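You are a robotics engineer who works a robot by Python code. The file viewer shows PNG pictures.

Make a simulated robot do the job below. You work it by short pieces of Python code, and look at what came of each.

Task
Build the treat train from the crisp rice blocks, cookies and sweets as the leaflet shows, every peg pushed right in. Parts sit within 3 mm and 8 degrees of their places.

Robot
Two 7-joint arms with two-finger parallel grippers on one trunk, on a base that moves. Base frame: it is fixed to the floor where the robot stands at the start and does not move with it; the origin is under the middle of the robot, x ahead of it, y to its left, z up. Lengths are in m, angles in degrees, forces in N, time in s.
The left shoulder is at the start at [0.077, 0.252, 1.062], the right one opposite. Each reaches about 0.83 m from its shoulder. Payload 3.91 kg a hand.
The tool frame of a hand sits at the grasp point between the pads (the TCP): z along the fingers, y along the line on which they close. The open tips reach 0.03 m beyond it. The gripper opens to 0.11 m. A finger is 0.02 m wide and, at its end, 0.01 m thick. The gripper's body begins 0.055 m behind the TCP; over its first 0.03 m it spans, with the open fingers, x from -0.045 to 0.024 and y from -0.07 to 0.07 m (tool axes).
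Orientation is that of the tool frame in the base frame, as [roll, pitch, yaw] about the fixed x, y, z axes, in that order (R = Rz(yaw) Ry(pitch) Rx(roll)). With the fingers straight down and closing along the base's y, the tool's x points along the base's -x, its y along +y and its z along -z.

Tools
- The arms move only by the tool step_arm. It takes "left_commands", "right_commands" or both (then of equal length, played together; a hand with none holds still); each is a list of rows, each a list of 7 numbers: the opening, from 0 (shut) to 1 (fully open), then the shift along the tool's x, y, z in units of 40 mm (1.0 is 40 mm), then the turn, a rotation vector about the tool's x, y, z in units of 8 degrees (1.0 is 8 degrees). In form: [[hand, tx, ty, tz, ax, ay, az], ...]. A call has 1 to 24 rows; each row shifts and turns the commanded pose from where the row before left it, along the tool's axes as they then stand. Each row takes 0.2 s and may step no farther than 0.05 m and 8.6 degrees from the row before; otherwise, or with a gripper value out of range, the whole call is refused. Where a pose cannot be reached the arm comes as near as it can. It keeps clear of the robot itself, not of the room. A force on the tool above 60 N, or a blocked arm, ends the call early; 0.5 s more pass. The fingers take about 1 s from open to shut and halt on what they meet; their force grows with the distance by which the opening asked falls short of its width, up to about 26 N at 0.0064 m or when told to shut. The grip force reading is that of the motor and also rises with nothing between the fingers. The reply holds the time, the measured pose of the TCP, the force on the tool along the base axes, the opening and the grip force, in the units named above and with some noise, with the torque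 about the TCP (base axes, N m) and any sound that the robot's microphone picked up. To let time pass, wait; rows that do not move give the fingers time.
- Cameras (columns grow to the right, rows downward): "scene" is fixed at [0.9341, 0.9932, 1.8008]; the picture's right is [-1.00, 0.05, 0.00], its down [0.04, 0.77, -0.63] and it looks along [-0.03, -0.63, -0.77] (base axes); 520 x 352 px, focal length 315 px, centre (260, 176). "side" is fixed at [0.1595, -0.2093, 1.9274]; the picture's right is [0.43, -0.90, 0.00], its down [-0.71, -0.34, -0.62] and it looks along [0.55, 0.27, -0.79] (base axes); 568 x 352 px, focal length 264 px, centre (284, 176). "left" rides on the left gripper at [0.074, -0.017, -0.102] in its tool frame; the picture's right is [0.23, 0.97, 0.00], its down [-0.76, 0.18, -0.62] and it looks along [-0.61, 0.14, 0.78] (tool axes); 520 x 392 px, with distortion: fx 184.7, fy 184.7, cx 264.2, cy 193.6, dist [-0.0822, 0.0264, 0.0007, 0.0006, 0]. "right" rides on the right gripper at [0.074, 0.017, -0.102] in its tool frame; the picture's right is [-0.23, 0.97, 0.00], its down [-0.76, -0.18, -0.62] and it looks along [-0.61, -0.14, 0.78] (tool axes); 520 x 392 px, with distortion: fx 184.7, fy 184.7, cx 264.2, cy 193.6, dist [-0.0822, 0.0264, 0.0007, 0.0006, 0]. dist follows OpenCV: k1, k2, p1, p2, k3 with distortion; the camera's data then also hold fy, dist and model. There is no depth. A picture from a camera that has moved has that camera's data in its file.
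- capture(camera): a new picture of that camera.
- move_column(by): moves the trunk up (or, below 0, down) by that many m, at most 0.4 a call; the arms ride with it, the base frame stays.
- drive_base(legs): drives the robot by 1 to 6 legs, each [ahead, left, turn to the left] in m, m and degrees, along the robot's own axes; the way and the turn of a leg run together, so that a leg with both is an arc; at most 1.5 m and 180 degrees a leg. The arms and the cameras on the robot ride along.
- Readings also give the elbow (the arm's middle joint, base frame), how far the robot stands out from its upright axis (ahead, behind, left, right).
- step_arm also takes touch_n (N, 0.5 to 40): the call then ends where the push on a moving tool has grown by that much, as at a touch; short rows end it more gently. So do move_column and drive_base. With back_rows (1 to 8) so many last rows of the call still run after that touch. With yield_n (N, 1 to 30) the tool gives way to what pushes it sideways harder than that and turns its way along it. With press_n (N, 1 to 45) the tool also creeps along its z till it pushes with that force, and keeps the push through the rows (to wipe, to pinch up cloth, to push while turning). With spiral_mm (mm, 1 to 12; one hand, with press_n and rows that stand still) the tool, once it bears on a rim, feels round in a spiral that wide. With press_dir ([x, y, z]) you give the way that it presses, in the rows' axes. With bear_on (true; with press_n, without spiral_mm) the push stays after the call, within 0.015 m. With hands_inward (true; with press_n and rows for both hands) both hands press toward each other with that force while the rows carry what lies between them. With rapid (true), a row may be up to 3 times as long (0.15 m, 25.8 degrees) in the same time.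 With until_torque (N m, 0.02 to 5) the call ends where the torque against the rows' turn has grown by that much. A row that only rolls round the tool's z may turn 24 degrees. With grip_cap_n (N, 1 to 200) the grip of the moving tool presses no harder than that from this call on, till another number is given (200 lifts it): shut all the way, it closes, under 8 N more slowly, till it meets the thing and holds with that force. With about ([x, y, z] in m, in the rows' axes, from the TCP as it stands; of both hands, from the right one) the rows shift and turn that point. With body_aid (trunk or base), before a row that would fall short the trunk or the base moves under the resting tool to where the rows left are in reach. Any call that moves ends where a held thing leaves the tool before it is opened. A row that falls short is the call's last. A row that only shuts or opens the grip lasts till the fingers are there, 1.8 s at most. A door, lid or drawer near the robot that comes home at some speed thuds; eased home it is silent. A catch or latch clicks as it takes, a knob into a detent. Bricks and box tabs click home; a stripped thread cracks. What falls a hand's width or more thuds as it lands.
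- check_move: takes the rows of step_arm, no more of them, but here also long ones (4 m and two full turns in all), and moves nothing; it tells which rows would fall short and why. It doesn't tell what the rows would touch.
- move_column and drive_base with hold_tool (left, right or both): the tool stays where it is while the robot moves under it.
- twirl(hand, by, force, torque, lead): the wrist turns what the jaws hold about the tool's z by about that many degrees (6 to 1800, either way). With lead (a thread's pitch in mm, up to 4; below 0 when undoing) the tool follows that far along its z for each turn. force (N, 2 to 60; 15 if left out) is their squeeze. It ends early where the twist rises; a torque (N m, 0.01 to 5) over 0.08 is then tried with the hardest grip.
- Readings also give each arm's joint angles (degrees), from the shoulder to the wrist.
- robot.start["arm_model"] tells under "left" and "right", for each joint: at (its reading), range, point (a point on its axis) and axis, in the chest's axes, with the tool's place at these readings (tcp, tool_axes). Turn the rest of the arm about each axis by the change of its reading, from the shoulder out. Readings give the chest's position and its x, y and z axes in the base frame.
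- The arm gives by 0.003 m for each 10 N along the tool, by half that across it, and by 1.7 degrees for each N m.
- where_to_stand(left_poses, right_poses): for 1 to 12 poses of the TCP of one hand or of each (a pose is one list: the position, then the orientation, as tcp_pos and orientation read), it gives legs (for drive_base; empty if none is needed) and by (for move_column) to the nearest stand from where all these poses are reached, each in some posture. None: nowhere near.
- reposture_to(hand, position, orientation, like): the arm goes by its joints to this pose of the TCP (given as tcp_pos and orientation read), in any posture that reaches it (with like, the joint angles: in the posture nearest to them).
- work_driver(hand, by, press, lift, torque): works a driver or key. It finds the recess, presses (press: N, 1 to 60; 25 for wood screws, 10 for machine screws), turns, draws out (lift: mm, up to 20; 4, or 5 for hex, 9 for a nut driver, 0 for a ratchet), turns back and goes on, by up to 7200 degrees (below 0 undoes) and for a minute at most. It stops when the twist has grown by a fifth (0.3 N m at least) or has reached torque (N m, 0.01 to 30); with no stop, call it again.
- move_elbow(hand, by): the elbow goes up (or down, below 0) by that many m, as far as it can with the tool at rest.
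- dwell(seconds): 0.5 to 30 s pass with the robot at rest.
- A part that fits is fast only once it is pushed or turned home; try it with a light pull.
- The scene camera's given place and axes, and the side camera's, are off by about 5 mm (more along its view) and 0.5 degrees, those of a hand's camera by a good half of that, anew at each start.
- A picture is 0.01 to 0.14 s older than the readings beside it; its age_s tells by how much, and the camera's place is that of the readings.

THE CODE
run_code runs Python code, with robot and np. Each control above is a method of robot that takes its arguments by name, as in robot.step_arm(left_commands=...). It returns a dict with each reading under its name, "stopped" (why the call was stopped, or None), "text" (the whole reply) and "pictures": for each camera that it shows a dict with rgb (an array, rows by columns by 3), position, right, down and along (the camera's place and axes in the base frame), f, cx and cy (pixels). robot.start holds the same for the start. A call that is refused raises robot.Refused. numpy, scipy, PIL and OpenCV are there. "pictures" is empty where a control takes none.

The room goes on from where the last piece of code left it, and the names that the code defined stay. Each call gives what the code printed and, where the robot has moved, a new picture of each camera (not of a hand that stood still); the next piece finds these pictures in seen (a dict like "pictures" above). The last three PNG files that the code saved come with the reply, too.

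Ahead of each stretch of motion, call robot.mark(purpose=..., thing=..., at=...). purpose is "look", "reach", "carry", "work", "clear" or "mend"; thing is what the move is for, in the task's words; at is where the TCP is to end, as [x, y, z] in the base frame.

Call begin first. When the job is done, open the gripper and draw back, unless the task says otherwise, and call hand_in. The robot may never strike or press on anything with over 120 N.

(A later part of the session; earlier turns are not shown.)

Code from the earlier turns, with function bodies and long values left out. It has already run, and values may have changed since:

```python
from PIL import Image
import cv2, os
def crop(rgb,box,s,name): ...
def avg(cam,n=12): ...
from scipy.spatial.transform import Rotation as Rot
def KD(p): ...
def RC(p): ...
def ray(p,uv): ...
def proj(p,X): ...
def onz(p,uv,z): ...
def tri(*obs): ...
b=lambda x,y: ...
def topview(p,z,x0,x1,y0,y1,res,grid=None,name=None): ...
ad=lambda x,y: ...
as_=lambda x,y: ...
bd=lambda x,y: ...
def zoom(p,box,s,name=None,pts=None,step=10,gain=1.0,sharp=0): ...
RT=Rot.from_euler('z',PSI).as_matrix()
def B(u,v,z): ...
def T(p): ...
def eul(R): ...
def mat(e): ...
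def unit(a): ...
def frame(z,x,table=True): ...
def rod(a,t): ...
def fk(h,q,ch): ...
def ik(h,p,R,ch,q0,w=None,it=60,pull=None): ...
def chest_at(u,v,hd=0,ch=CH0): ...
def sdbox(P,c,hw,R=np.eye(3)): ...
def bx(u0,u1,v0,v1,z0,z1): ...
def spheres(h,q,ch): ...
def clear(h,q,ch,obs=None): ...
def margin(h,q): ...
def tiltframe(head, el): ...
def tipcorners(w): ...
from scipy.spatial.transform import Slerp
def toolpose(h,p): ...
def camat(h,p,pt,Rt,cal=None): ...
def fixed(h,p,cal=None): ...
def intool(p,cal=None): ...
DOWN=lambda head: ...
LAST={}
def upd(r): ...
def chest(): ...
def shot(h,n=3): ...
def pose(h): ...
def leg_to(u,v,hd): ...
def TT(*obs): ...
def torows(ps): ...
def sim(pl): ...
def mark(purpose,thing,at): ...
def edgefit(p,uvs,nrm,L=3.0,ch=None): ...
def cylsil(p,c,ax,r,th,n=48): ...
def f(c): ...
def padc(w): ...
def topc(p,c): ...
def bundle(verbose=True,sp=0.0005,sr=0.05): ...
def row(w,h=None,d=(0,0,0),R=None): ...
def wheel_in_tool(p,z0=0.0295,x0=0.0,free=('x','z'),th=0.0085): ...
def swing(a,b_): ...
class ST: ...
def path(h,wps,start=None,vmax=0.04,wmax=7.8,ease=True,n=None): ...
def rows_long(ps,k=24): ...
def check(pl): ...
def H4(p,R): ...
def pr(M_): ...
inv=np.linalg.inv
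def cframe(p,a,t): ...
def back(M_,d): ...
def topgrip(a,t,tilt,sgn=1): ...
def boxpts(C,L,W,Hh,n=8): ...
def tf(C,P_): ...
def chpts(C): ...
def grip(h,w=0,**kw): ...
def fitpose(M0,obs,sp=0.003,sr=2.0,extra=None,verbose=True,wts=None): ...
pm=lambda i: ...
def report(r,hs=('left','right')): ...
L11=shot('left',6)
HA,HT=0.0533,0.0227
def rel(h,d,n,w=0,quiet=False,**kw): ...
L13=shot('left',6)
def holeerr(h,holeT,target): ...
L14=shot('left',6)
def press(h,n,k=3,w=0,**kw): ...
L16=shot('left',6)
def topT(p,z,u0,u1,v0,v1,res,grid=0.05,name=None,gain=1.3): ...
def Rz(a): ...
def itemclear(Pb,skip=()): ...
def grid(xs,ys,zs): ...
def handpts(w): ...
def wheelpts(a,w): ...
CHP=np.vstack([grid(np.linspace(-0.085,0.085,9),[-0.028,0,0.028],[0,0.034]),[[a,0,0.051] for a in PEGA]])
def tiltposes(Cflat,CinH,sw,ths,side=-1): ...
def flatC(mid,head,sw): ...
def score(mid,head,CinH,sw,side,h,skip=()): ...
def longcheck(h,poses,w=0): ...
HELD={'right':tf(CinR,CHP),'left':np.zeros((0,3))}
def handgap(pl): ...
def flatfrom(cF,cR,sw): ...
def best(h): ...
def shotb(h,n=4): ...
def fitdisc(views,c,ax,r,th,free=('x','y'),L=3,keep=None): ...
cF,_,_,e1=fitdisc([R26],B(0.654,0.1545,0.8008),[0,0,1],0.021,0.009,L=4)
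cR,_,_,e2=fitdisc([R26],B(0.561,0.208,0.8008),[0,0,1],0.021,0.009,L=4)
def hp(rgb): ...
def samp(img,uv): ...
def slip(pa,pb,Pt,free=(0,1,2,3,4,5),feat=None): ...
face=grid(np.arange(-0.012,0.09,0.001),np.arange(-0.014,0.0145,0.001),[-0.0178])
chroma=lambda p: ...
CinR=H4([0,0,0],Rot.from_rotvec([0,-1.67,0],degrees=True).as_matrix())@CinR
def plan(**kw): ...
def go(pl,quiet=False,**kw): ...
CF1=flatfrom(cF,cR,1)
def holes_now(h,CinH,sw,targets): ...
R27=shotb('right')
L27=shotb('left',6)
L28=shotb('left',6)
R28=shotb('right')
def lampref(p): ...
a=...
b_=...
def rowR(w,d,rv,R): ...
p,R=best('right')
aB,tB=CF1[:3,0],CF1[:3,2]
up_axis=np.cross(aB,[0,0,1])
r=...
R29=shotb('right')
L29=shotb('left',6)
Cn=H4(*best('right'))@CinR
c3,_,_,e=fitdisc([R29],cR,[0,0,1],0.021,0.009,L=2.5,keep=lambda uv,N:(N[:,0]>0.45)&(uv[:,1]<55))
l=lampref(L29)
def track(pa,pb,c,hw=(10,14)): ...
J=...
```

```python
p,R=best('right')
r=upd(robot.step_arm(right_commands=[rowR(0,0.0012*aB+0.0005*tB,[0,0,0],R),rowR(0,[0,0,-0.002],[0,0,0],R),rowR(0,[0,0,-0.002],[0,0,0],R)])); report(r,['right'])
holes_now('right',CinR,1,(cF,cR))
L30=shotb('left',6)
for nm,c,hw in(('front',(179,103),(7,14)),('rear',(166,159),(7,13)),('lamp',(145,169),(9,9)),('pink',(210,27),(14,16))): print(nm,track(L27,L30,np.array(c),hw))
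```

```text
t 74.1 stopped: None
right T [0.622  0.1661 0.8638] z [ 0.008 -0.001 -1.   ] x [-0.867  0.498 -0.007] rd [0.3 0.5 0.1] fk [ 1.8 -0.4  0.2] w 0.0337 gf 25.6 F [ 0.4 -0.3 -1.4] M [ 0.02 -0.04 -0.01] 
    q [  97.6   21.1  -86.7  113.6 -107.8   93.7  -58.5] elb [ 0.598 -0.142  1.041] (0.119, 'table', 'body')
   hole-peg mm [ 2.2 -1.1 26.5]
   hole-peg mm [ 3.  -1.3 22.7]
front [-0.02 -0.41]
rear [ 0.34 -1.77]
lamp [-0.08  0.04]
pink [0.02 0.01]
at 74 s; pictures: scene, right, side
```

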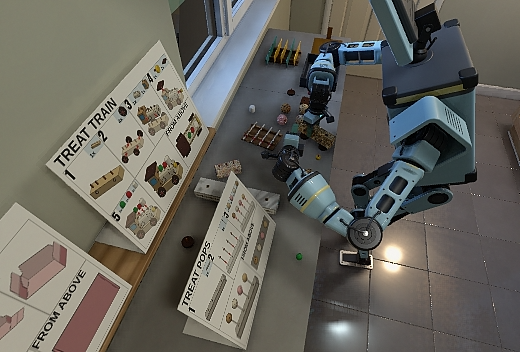

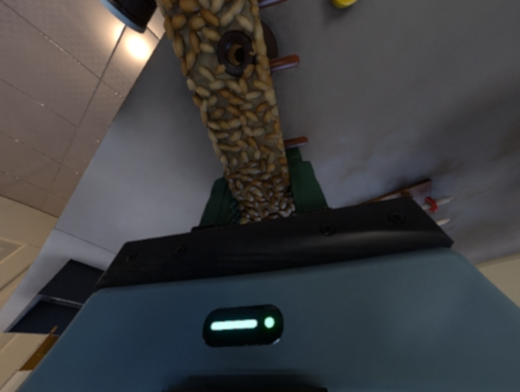

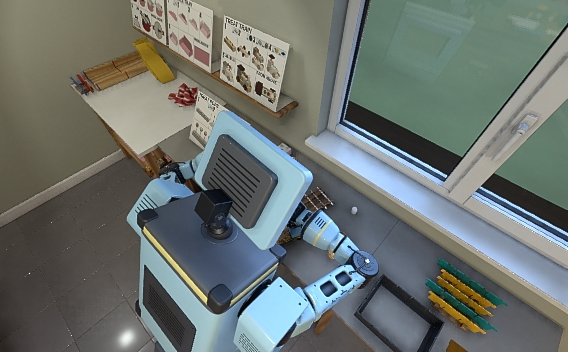

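```python
HA=0.0522; CinR=CinR@H4([-0.0011,0,0],np.eye(3))
p,R=best('right')
r=upd(robot.step_arm(right_commands=[rowR(0,np.array([0,0,-0.0033])+0.0013/3*aB,-2/3*up_axis,R)]*3)); report(r,['right'])
holes_now('right',CinR,1,(cF,cR))
if T(r['right_ft_force'])[2]<4:
    r=press('right',30,k=10); holes_now('right',CinR,1,(cF,cR))
R31=shotb('right');L31=shotb('left',6); D=slip(R27,R31,face,free=(0,2,4))
zoom(L31,(140,70,240,190),8,'a.png',gain=1.5,sharp=1)
```

```text
t 75.1 stopped: None
right T [0.6227 0.1648 0.8549] z [-0.026  0.012 -1.   ] x [-0.867  0.497  0.029] rd [ 0.6  0.7 -1.7] fk [ 1.6 -0.3 -0.7] w 0.0337 gf 25.8 F [-0.3  0.2 -0.9] M [-0.01  0.01  0.01] 
    q [  96.4   21.6  -86.7  112.2 -107.1   92.4  -60.2] elb [ 0.598 -0.144  1.037] (0.108, 'table', 'body')
   hole-peg mm [-0.3 -0.7 15.5]
   hole-peg mm [ 2.4 -2.1 15.4]
t 77.3 stopped: None
right T [0.6237 0.166  0.8493] z [-0.023  0.018 -1.   ] x [-0.868  0.496  0.029] rd [-0.8  0.6 -0.6] fk [-1.   0.3 -0.6] w 0.0337 gf 25.6 F [-0.8 -3.7 27.7] M [-0.06  0.2   0.07] 
    q [  95.9   21.5  -87.   111.7 -107.8   91.7  -60.8] elb [ 0.598 -0.141  1.036] (0.103, 'table', 'body')
   hole-peg mm [-0.4  0.9 10.3]
   hole-peg mm [ 2.1 -0.5 10.4]
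slip [-0.   -0.06 -0.02] ncc 0.974
at 77 s; pictures: scene, right, side, a.png
```

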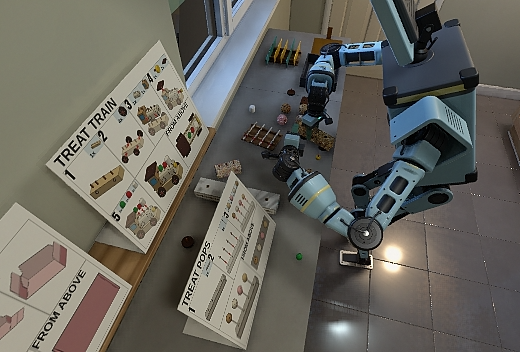

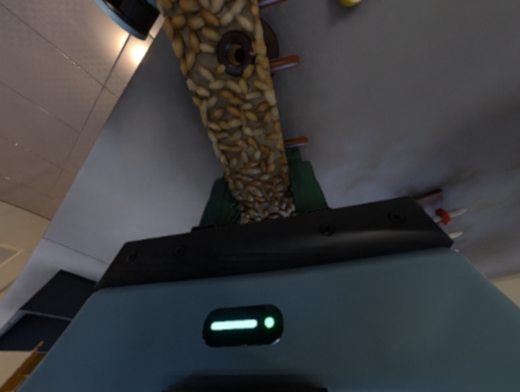

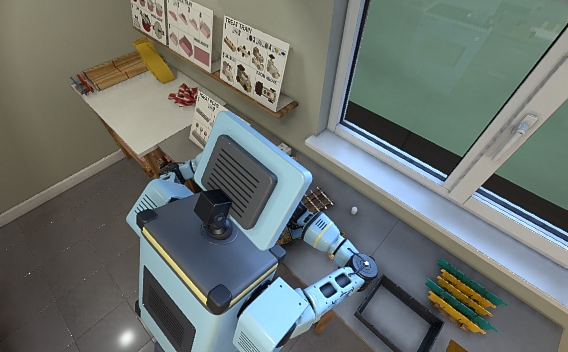

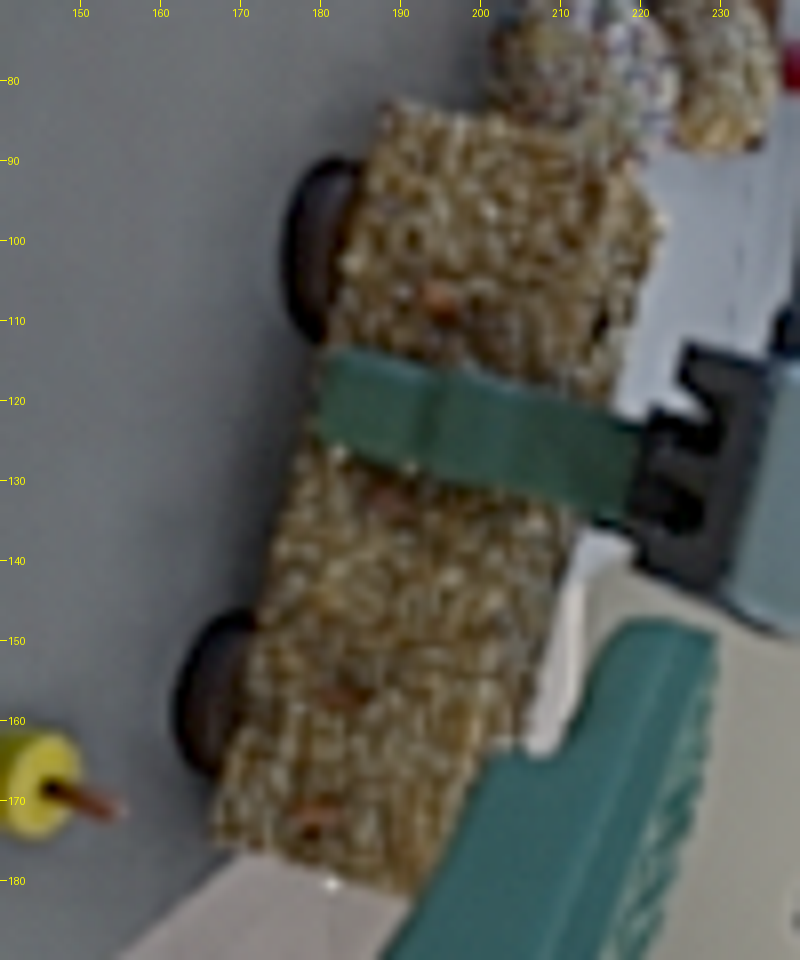

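```python
r=rel('right',[0,0,0.0115],3); holes_now('right',CinR,1,(cF,cR))
L32=shotb('left',6)
for nm,c,hw in(('front',(176,102),(4,12)),('rear',(163,157),(4,10)),('lamp',(145,169),(9,9)),('pink',(210,27),(14,16)),('chassis',(200,100),(10,10))): print(nm,track(L31,L32,np.array(c),hw))
zoom(L32,(140,70,240,190),8,'a.png',gain=1.5,sharp=1)
```

```text
t 78.1 stopped: None
right T [0.6236 0.1661 0.8496] z [-0.022  0.019 -1.   ] x [-0.868  0.496  0.028] rd [-0.8  0.7 -0.6] fk [ 0.6  0.3 -1. ] w 0.0337 gf 26.0 F [0.7 0.3 0.9] M [-0.04  0.01 -0.01] 
    q [  96.    21.6  -87.   112.1 -107.9   91.8  -60.5] elb [ 0.598 -0.143  1.033] (0.103, 'table', 'body')
   hole-peg mm [ 0.1  1.  10.6]
   hole-peg mm [ 2.6 -0.4 10.5]
front [0.22 0.84]
rear [0.11 0.76]
lamp [0.28 0.53]
pink [0.1  0.93]
chassis [0.05 0.82]
at 78 s; pictures: scene, side, a.png
```

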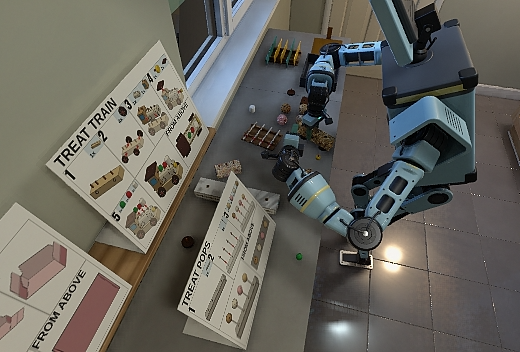

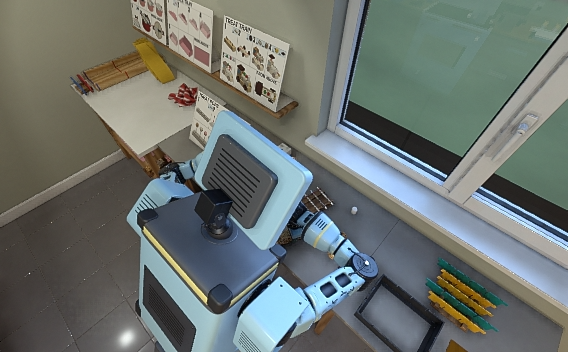

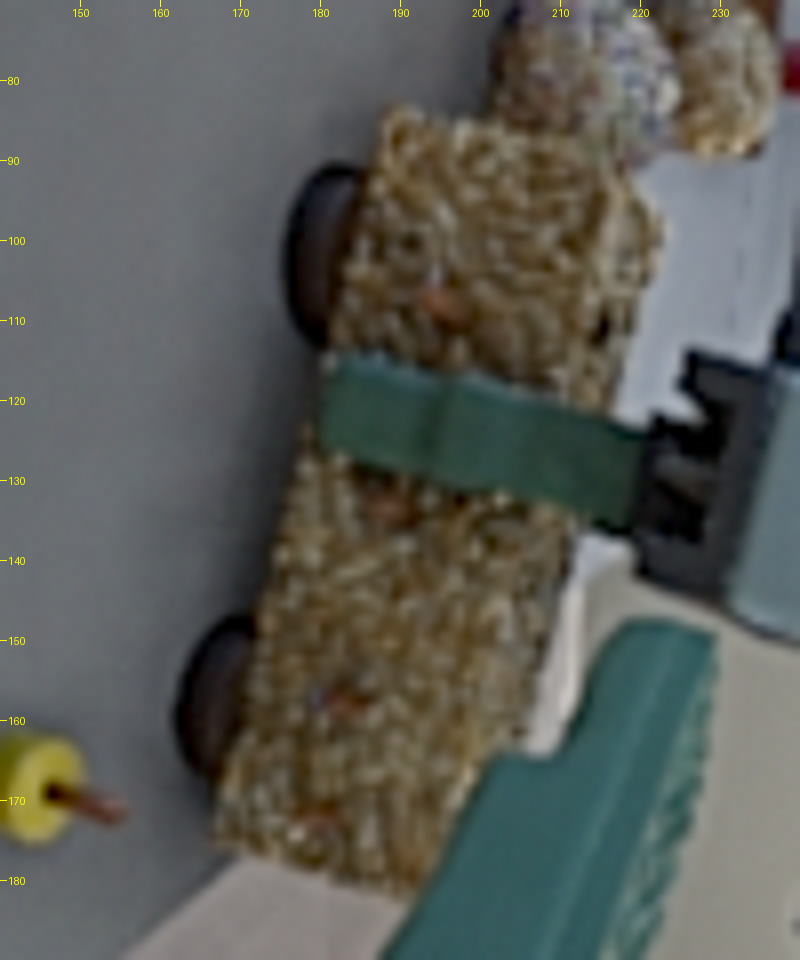

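```python
r=rel('right',[0,0,0.0035],1); holes_now('right',CinR,1,(cF,cR))
L33=shotb('left',6)
for nm,c,hw in(('front',(176,102),(4,12)),('rear',(163,157),(4,10)),('lamp',(145,169),(9,9)),('pink',(210,27),(14,16)),('chassis',(200,100),(10,10))): print(nm,track(L32,L33,np.array(c),hw))
```

```text
t 78.6 stopped: None
right T [0.6225 0.1655 0.8518] z [-0.022  0.017 -1.   ] x [-0.868  0.495  0.028] rd [-0.5  0.7 -1.7] fk [ 1.4  0.5 -1.6] w 0.0337 gf 26.2 F [-0.5 -0.  -0.8] M [-0.03 -0.06 -0.03] 
    q [  96.1   21.6  -86.9  112.2 -107.7   92.   -60.4] elb [ 0.598 -0.145  1.034] (0.104, 'table', 'body')
   hole-peg mm [-0.6  0.5 12.2]
   hole-peg mm [ 1.8 -1.1 12. ]
front [-0.11  0.27]
rear [-0.02  0.13]
lamp [-0.15  0.09]
pink [-0.08  0.01]
chassis [0.94 0.82]
at 79 s; pictures: scene, side
```

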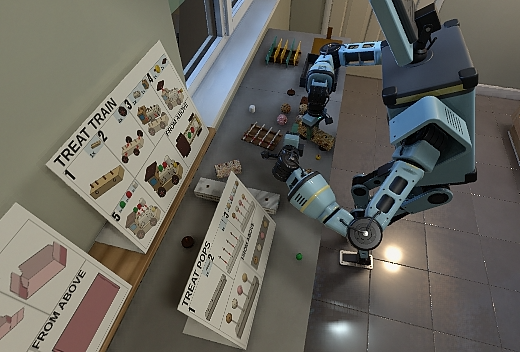

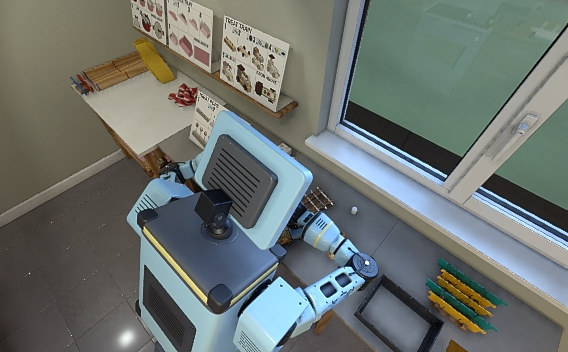

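```python
def rollpath(h,CinH,sw,final,dz=-0.0007,w=0):
    Tn=H4(*best(h)); Cn=Tn@CinH
    a=T(Cn[:3,0]); hd=np.degrees(np.arctan2(a[1],a[0])); mid=tf(Cn,[[0,sw*0.028,HT]])[0]
    C0_=flatC(T(mid)[:2],hd,sw); C0_[2,3]+=0.001+0.001    # seat is 11 mm up; keep 1 mm clear
    tp=tiltposes(C0_,CinH,sw,[3,9,16,24,32,40,48,56,64,72,80]); ps=[(*pr(Tn),w)]
    for (C,Th,up),ex in zip(tp,[0,0,0,0,0,0,0,0,0.002,0.008,0.018]):
        ps.append((Th[:3,3]+[0,0,ex],Th[:3,:3],w))
    pf,Rf=pr(final@inv(CinH)); last=ps[-1]
    mid=(0.75*last[0]+0.25*pf); mid[2]=0.5*(last[0][2]+pf[2])+0.012
    sl=Slerp([0,1],Rot.from_matrix([last[1],Rf]))
    tail=path(h,[(mid,sl(0.55).as_matrix(),w),(pf,Rf,w)],start=last,vmax=0.03,ease=False)
    return ps+tail[1:]
WP2=np.vstack([wheelpts(HA,0.029),wheelpts(-HA,0.029)]); HELD['right']=tf(CinR,np.vstack([CHP,WP2]))
CH2=cframe(B(0.71,0.185,0.955),[1,0,0],[0,-0.05,1])
pl={'right':rollpath('right',CinR,1,CH2)}
rw=np.array(torows(pl['right'])); print(len(rw),np.linalg.norm(rw[:,1:4],axis=1).round(2),np.linalg.norm(rw[:,4:],axis=1).round(2))
check(pl); handgap(pl)
print([round(float(tf(H4(p,R),handpts(0.034))[:,2].min()),4) for p,R,w in pl['right']])
```

```text
18 [0.06 0.13 0.15 0.18 0.18 0.18 0.18 0.15 0.13 0.43 0.5  0.73 0.67 0.56 0.6  0.66 0.71 0.77] [0.35 0.75 0.88 1.   1.   1.   1.   1.   1.   1.   1.   0.86 0.86 0.67 0.41 0.41 0.41 0.41]
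right 18 rows; q [ 103.   40. -104.   95. -161.  -40.  -37.] err 0.0 elb [ 0.56 -0.24  1.08] (0.011, 'table', 'body')
every row is in reach
hand gap 0.121 items (0.0168, 'ball')
[0.8207, 0.8192, 0.8176, 0.8155, 0.8129, 0.8101, 0.8071, 0.804, 0.8035, 0.8055, 0.8115, 0.8215, 0.8448, 0.8635, 0.8748, 0.8844, 0.892, 0.8958, 0.8957]
at 79 s; pictures: scene, side
```

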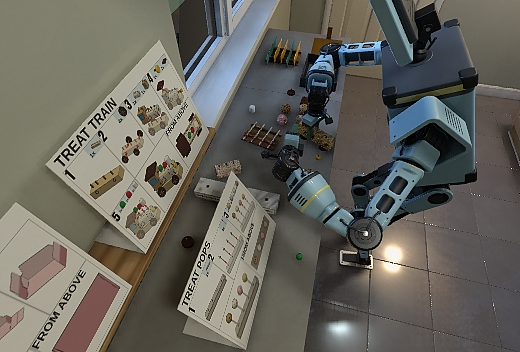

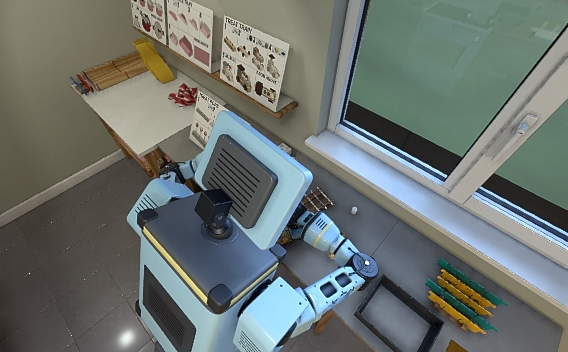

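```python
mark('carry','chassis with two wheels',(CH2@inv(CinR))[:3,3])
r=go({'right':pl['right'][:8]})
R34=shotb('right');L34=shotb('left',6); Cn=H4(*best('right'))@CinR
def wheelsil(p,C,a,sw,out=0.0,n=20): return cylsil(p,tf(C,[[a,sw*(0.030+out),HT]])[0],sw*C[:3,1],0.021,0.009,n)[0]
zoom(L34,(150,70,250,190),8,'a.png',gain=1.5,sharp=1,pts=np.vstack([wheelsil(L34,Cn,HA,1),wheelsil(L34,Cn,-HA,1),proj(L34,chpts(Cn))]))
print('low',tf(H4(*best('right')),handpts(0.034))[:,2].min(),tf(Cn,[[HA,0.039,HT-0.021],[-HA,0.039,HT-0.021]])[:,2])
```

```text
t 80.5 stopped: None
right T [0.6024 0.1291 0.8456] z [ 0.344  0.657 -0.671] x [-0.879  0.476  0.017] rd [-0.4  0.1 -0.6] fk [ 0.6  0.5 -1.1] w 0.0337 gf 25.7 F [ 0.5  0.4 -1.6] M [-0.01 -0.04  0.  ] 
    q [  73.4   52.2  -81.8  135.2 -146.6   45.3  -61.3] elb [ 0.469 -0.296  0.988] (0.036, 'table', 'body')
    right err mm [-0.2 -1.2 -0.1] deg [-0.22 -0.08  0.01]
low 0.8039549405335036 [0.8013 0.8009]
at 80 s; pictures: scene, right, side, a.png
```

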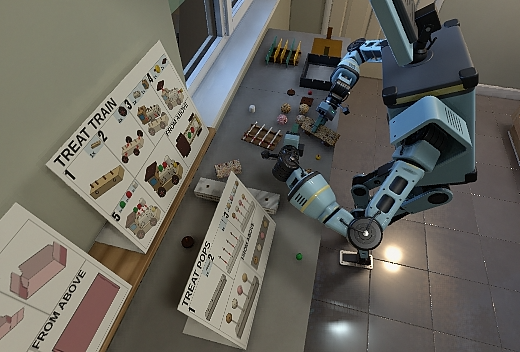

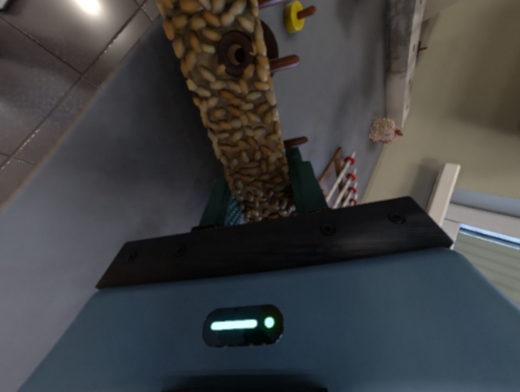

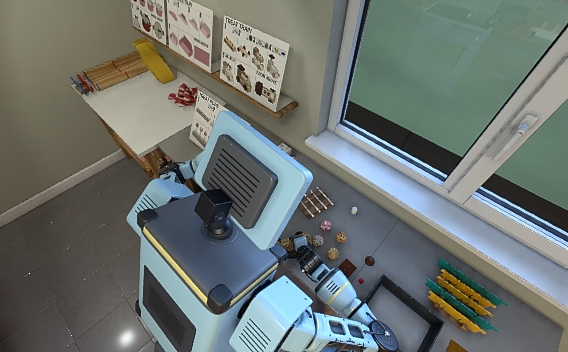

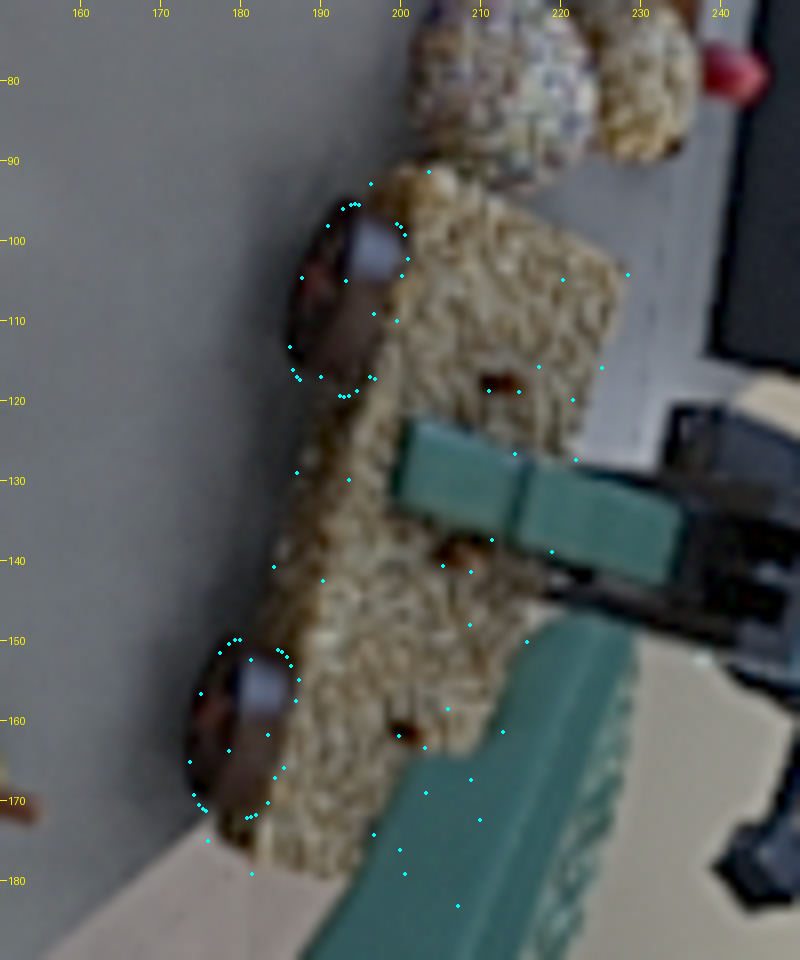

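```python
def Cpose(u,v,z,head,roll):
    """chassis with its axis at heading, rolled from upright (positive: +w side down); (u,v,z) is the axle line's middle"""
    R=RT@Rz(head)@Rot.from_euler('x',-roll,degrees=True).as_matrix(); return H4(B(u,v,z)-R@[0,0,HT],R)
Cn=H4(*best('right'))@CinR; m=T(tf(Cn,[[0,0,HT]])[0]); print(m)
def simq(pl):
    for h,ps in pl.items():
        q=np.array(LAST[h+'_joint angles'])
        for i,(p,R,w) in enumerate(ps[1:]):
            q,e=ik(h,p,R,chest(),q)
            if i%2==0 or i==len(ps)-2: print('  ',q.round(),round(e,4),T(fk(h,q,chest())[2][3]).round(2),clear(h,q,chest()))
Cs=[Cpose(m[0],m[1]-0.002,m[2]+0.003,-29,34),Cpose(m[0]+0.002,m[1]+0.003,m[2]+0.018,-27,24),Cpose(0.625,0.185,0.905,-14,20),Cpose(0.68,0.185,0.965,-2,10),Cpose(0.71,0.185,0.98,0,-3)]
pl=plan(right=[(*pr(C@inv(CinR)),0) for C in Cs],vmax=0.025,wmax=7)
simq(pl); check(pl); handgap(pl)
print([round(float(tf(H4(p,R),handpts(0.034))[:,2].min()),4) for p,R,w in pl['right']])
```

```text
[0.5898 0.1497 0.8428]
   [  72.   53.  -81.  135. -148.   42.  -62.] 0.0 [ 0.46 -0.3   0.99] (0.034, 'table', 'body')
   [  65.   57.  -79.  133. -156.   25.  -61.] 0.0 [ 0.43 -0.31  0.99] (0.022, 'table', 'body')
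   [  81.   54.  -90.  128. -142.   14.  -70.] 0.0 [ 0.48 -0.3   1.02] (0.043, 'table', 'body')
   [ 115.   46. -120.  119. -125.   -9.  -73.] 0.0 [ 0.55 -0.27  1.12] (0.073, 'table', 'body')
   [ 128.   36. -134.  108. -131.  -32.  -59.] 0.0 [ 0.58 -0.23  1.18] (0.101, 'table', 'body')
   [ 123.   34. -131.   97. -132.  -47.  -57.] 0.0 [ 0.59 -0.22  1.16] (0.098, 'table', 'body')
   [ 121.   33. -130.   95. -132.  -50.  -57.] 0.0 [ 0.59 -0.21  1.15] (0.097, 'table', 'body')
right 12 rows; q [ 121.   33. -130.   95. -132.  -50.  -57.] err 0.0 elb [ 0.59 -0.21  1.15] (0.022, 'table', 'body')
every row is in reach
hand gap 0.12 items (0.016, 'ball')
[0.804, 0.8042, 0.806, 0.815, 0.8237, 0.8384, 0.8544, 0.8698, 0.8866, 0.8994, 0.9022, 0.901, 0.8977]
at 80 s; pictures: scene, side
```

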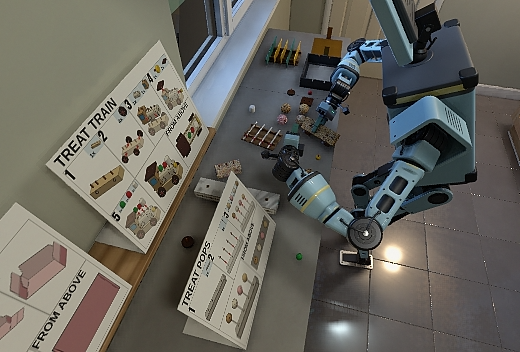

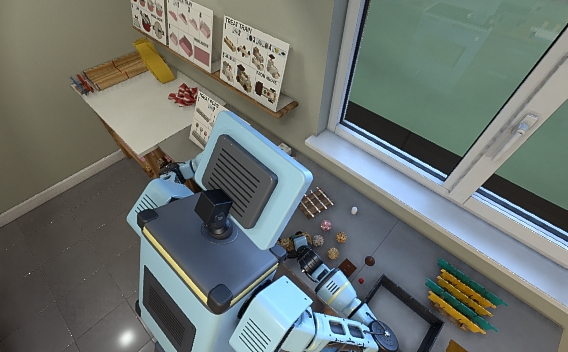

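```python
Cs=[Cpose(m[0],m[1]-0.002,m[2]+0.003,-29,34),Cpose(m[0]+0.002,m[1]+0.003,m[2]+0.018,-27,24),Cpose(0.625,0.185,0.905,-14,18),Cpose(0.68,0.18,0.955,-2,7),Cpose(0.705,0.175,0.965,0,-3)]
pl=plan(right=[(*pr(C@inv(CinR)),0) for C in Cs],vmax=0.022,wmax=6.5)
r=go(pl)
R35=shotb('right');L35=shotb('left',6); Cn=H4(*best('right'))@CinR
uv=proj(L35,Cn[:3,3])
zoom(L35,(uv[0]-60,max(uv[1]-75,0),uv[0]+70,uv[1]+75),7,'a.png',gain=1.5,sharp=1,pts=np.vstack([wheelsil(L35,Cn,HA,1),wheelsil(L35,Cn,-HA,1),proj(L35,chpts(Cn))]))
```

```text
t 83.5 stopped: None
right T [0.7248 0.1648 0.9571] z [-0.034  0.998  0.054] x [-0.999 -0.034 -0.002] rd [0.6 1.4 1.2] fk [ 2.1  0.6 -0.2] w 0.0337 gf 25.8 F [-0.   0.4 -0.3] M [-0.05 -0.05  0.06] 
    q [ 117.1   35.4 -126.8   94.5 -136.6  -49.3  -55.8] elb [ 0.582 -0.225  1.129] (0.08, 'table', 'body')
    right err mm [-0.5  0.3 -0.8] deg [ 0.08 -0.05  0.29]
at 84 s; pictures: scene, right, side, a.png
```

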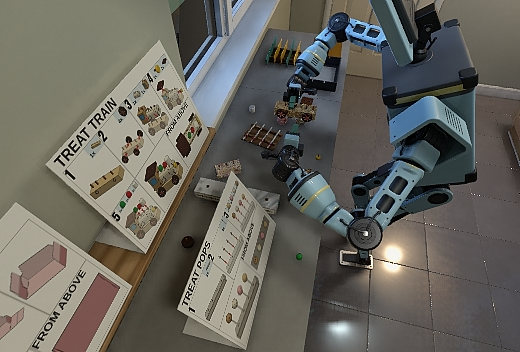

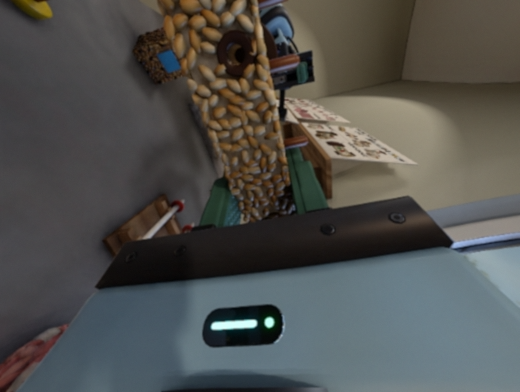

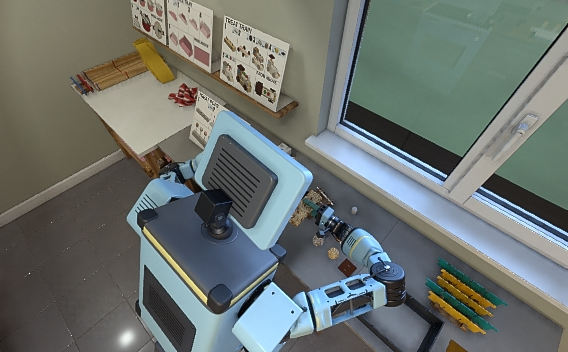

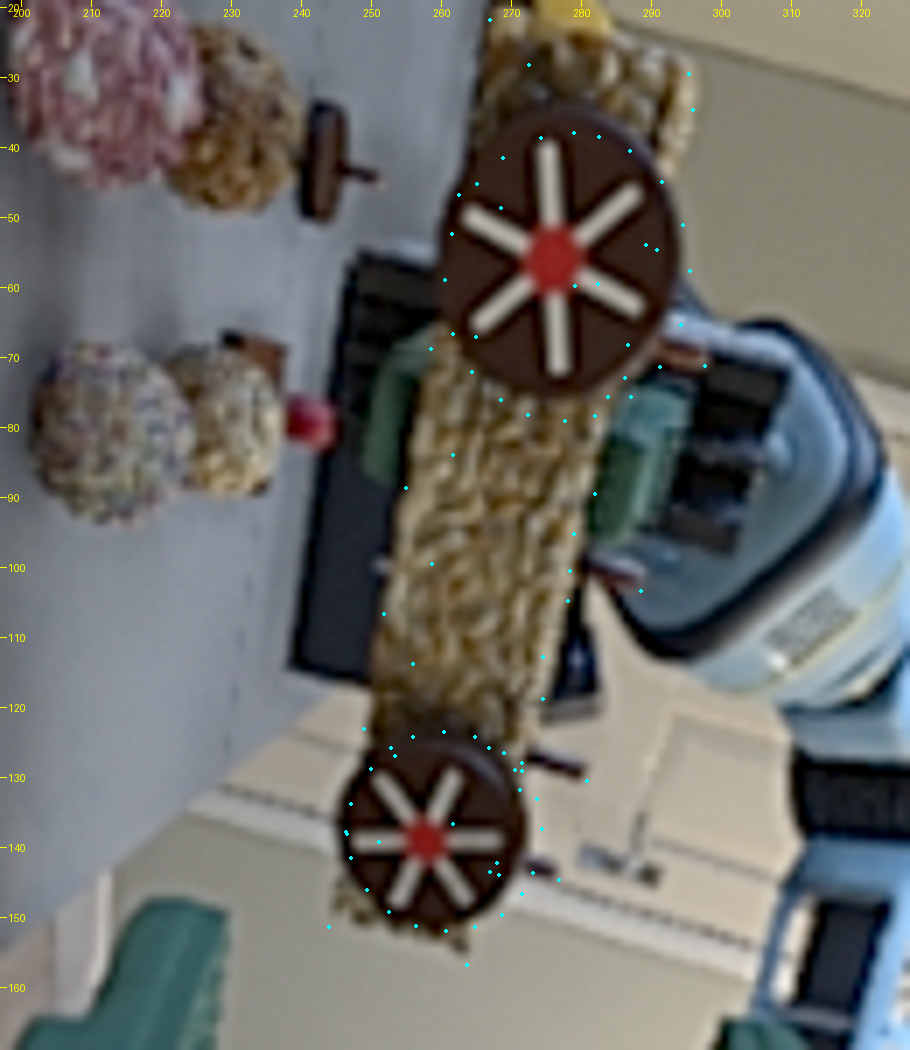

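```python
PEGA=[-0.0699+0.0011,-0.0437+0.0011,0.0011,0.0448+0.0011]
def blob(p,uv,kind,rad=4):
    x0,y0=int(uv[0]),int(uv[1]); a=p['rgb'][y0-rad:y0+rad+1,x0-rad:x0+rad+1].astype(float)
    s={'red':a[...,0]-a[...,1],'dark':-a.sum(2),'bright':a.sum(2)}[kind]; w=np.maximum(s-(s.min()+0.55*(s.max()-s.min())),0)
    Y,Xx=np.mgrid[y0-rad:y0+rad+1,x0-rad:x0+rad+1]+0.5; return np.array([(w*Xx).sum(),(w*Y).sum()])/w.sum()
hF,hR=blob(L35,(276,56),'red',6),blob(L35,(257.8,139),'red',5); print(hF,hR)
obs=[(L35,[PEGA[2],0,0.0337+0.0125],(286,101.2)),(L35,[PEGA[1],0,0.0337+0.011],(277,128.3)),(L35,[PEGA[0],0,0.0337+0.013],(274.3,143)),(L35,[PEGA[3],0,0.0337+0.013],(295,69.5)),
(L35,lambda k:[HA,0.039+k[0],HT],hF),(L35,lambda k:[-HA,0.039+k[1],HT],hR)]
Cm=fitpose(Cn,obs,sp=0.0015,sr=0.4,extra=[(0,0.01),(0,0.01)])
for a in(HA,-HA):
    for s in(0,0.005,0.01):
        q=camat('left',L35,*pr(inv(Cm@H4([0,0,0],frame([0,1,0],[1,0,0],False)))@H4(L35['tp'],L35['tR'])))
        c_,r_,th_,e=fitdisc([q],np.array([a,-HT,0.030+s]),[0,0,1],0.021,0.008,free=('x','y','r')); print(a,s,c_,round(r_,4),round(e,2))
Image.fromarray(np.hstack([zoom(p,(240,0,310,90),9,gain=1.6,sharp=1) for p in(R31,R35)])).save('a.png')
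zoom(seen['scene'],(265,90,325,135),16,'b.png',gain=1.4)
```

```text
[276.086   56.1877] [257.8194 139.157 ]
d mm [ 1.1  0.4 -1.6] deg [-0.3 -0.2 -0.3] extra [0.0058 0.0042] res [-0.5 -0.1  0.1 -0.1 -0.   0.  -0.  -1.3  0.1  1.9  0.5  0.1]
0.0522 0 [ 0.0535 -0.0217  0.03  ] 0.021 0.32
0.0522 0.005 [ 0.0535 -0.0222  0.035 ] 0.0206 0.29
0.0522 0.01 [ 0.0536 -0.0228  0.04  ] 0.0202 0.29
-0.0522 0 [-0.053  -0.0218  0.03  ] 0.0211 0.25
-0.0522 0.005 [-0.0508 -0.0223  0.035 ] 0.0208 0.24
-0.0522 0.01 [-0.0489 -0.0228  0.04  ] 0.0203 0.24
at 84 s; pictures: a.png, b.png
```

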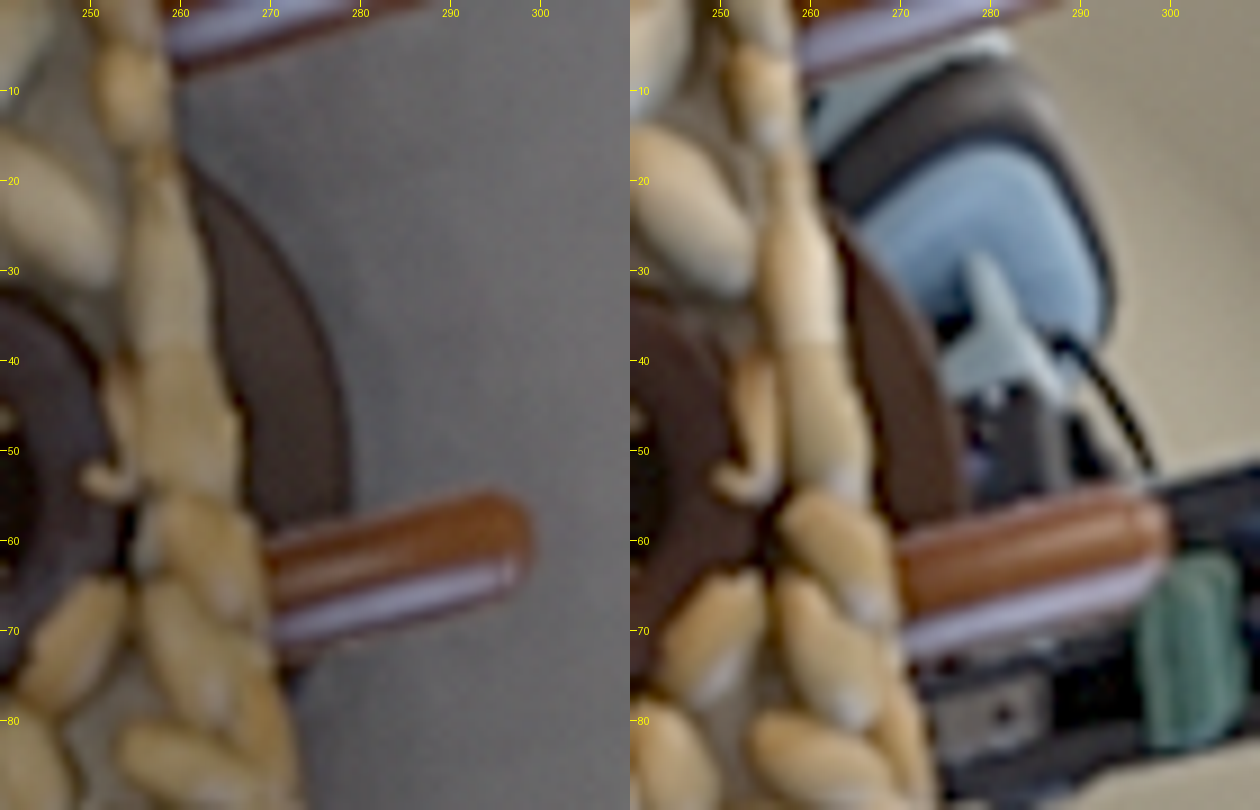

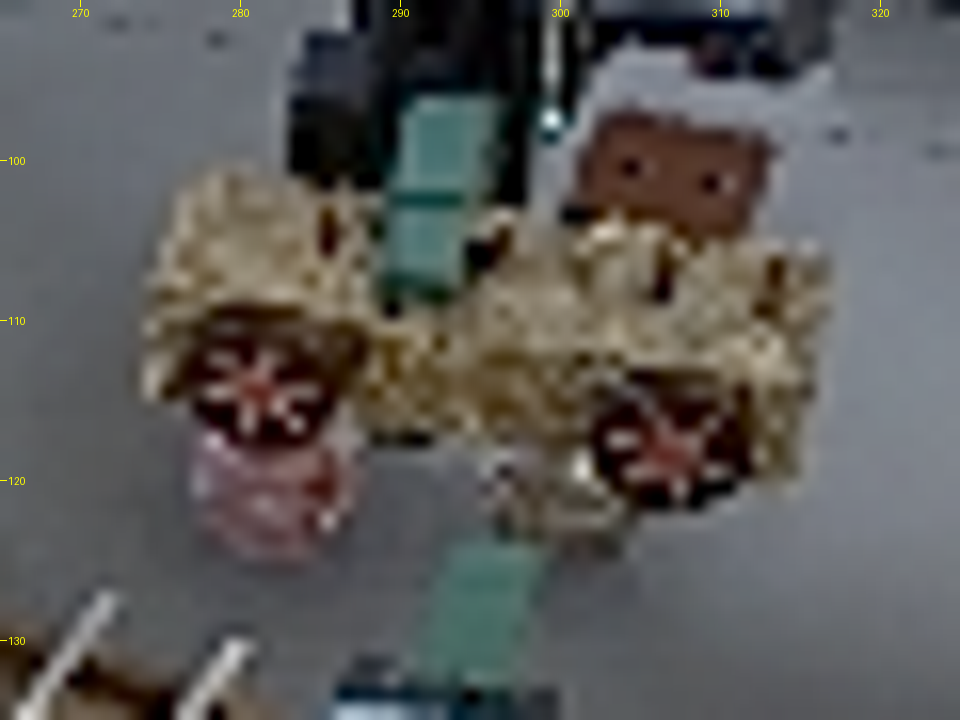

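```python
GL2=H4([-0.0188,0.0102,0.0169],frame([0,-1,0],[1,0,0],False))
Cm2=Cn@H4([0.0008,0,-0.001],np.eye(3))
TG=Cm2@GL2
pl=plan(left=[(*back(TG,0.085),0.054)],vmax=0.035); check(pl)
mark('reach','chassis',TG[:3,3]); r=go(pl)
L36=shotb('left',4); Cn=H4(*best('right'))@CinR
zoom(L36,(200,0,350,200),5,'a.png',gain=1.5,sharp=1,pts=np.vstack([wheelsil(L36,Cn,HA,1,0.005),wheelsil(L36,Cn,-HA,1,0.005),proj(L36,chpts(Cn))]))
```

```text
left 5 rows; q [ 57.  40. -41. 108. -56.  49.  20.] err 0.0 elb [0.45 0.65 0.92] (0.075, 'bar', 'fore')
every row is in reach
t 85.0 stopped: None
left T [0.6873 0.2694 0.9629] z [ 0.005 -0.999 -0.048] x [ 1.     0.005 -0.006] rd [-0.7 -1.  -2.4] fk [ 1.1  0.6 -1.7] w 0.0536 gf 0.1 F [ 1.  -0.   0.2] M [0.03 0.01 0.  ] 
    q [ 56.6  39.6 -40.9 107.1 -55.1  48.8  19.7] elb [0.448 0.651 0.921] (0.072, 'bar', 'fore')
    left err mm [ 1.4 -1.2 -0.6] deg [-0.34  0.4  -0.01]
at 85 s; pictures: scene, left, side, a.png
```

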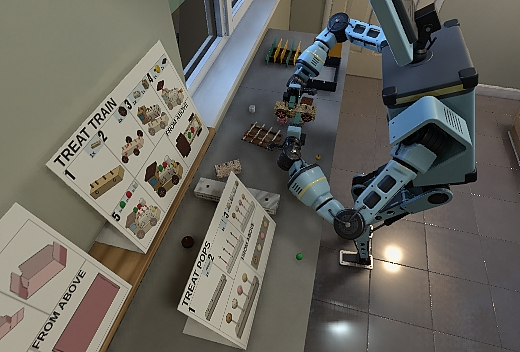

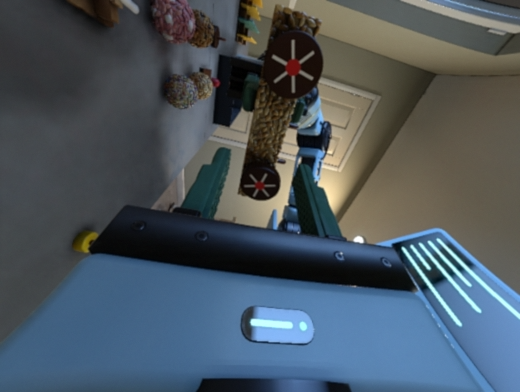

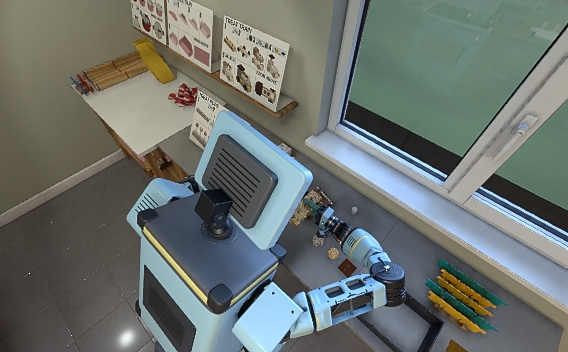

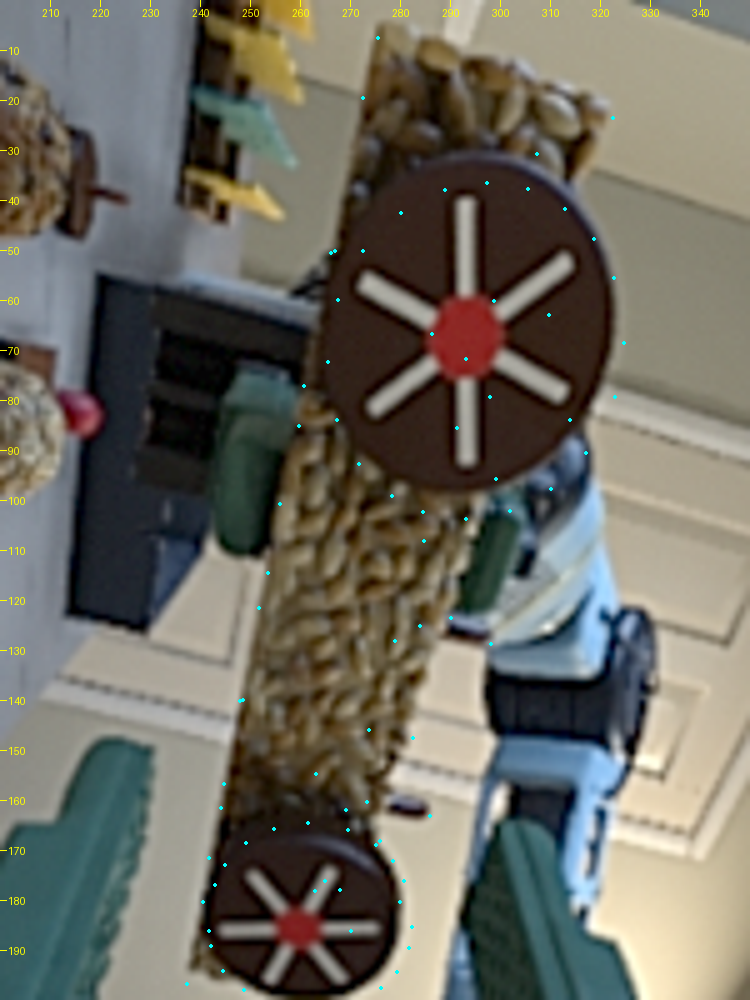

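```python
TG=(H4(*best('right'))@CinR)@H4([0.0015,0,-0.0005],np.eye(3))@GL2
r=go(plan(left=[(*pr(TG),0.052)],vmax=0.025))
L37=shotb('left',4);R37=shotb('right',4); Cn=H4(*best('right'))@CinR
print('chassis in L',(inv(H4(*best('left')))@Cn)[:3].round(4))
a=zoom(L37,(200,0,360,230),4,gain=1.5,sharp=1,pts=proj(L37,chpts(Cn))); b_=zoom(R37,(170,0,330,230),4,gain=1.5,sharp=1,pts=proj(R37,tf(H4(*best('left')),padc(0.052))))
Image.fromarray(np.hstack([a,b_])).save('a.png')
```

```text
t 86.5 stopped: None
left T [0.6855 0.1845 0.9592] z [ 0.004 -0.998 -0.056] x [1.    0.004 0.002] rd [0.6 0.5 0.6] fk [ 0.9  0.9 -0.5] w 0.052 gf 0.1 F [-1.3 -0.1 -0.9] M [-0.02  0.01  0.05] 
    q [ 62.3  30.5 -50.2 105.7 -65.3  40.7  26.6] elb [0.485 0.6   0.912] (0.055, 'table', 'elbow')
    left err mm [-1.4 -0.9  1.4] deg [ 0.12 -0.06 -0.02]
chassis in L [[ 1.     -0.0004  0.0012  0.0186]
 [-0.0012 -0.0021  1.     -0.0179]
 [-0.0004 -1.     -0.0021  0.0094]]
at 86 s; pictures: scene, left, side, a.png
```

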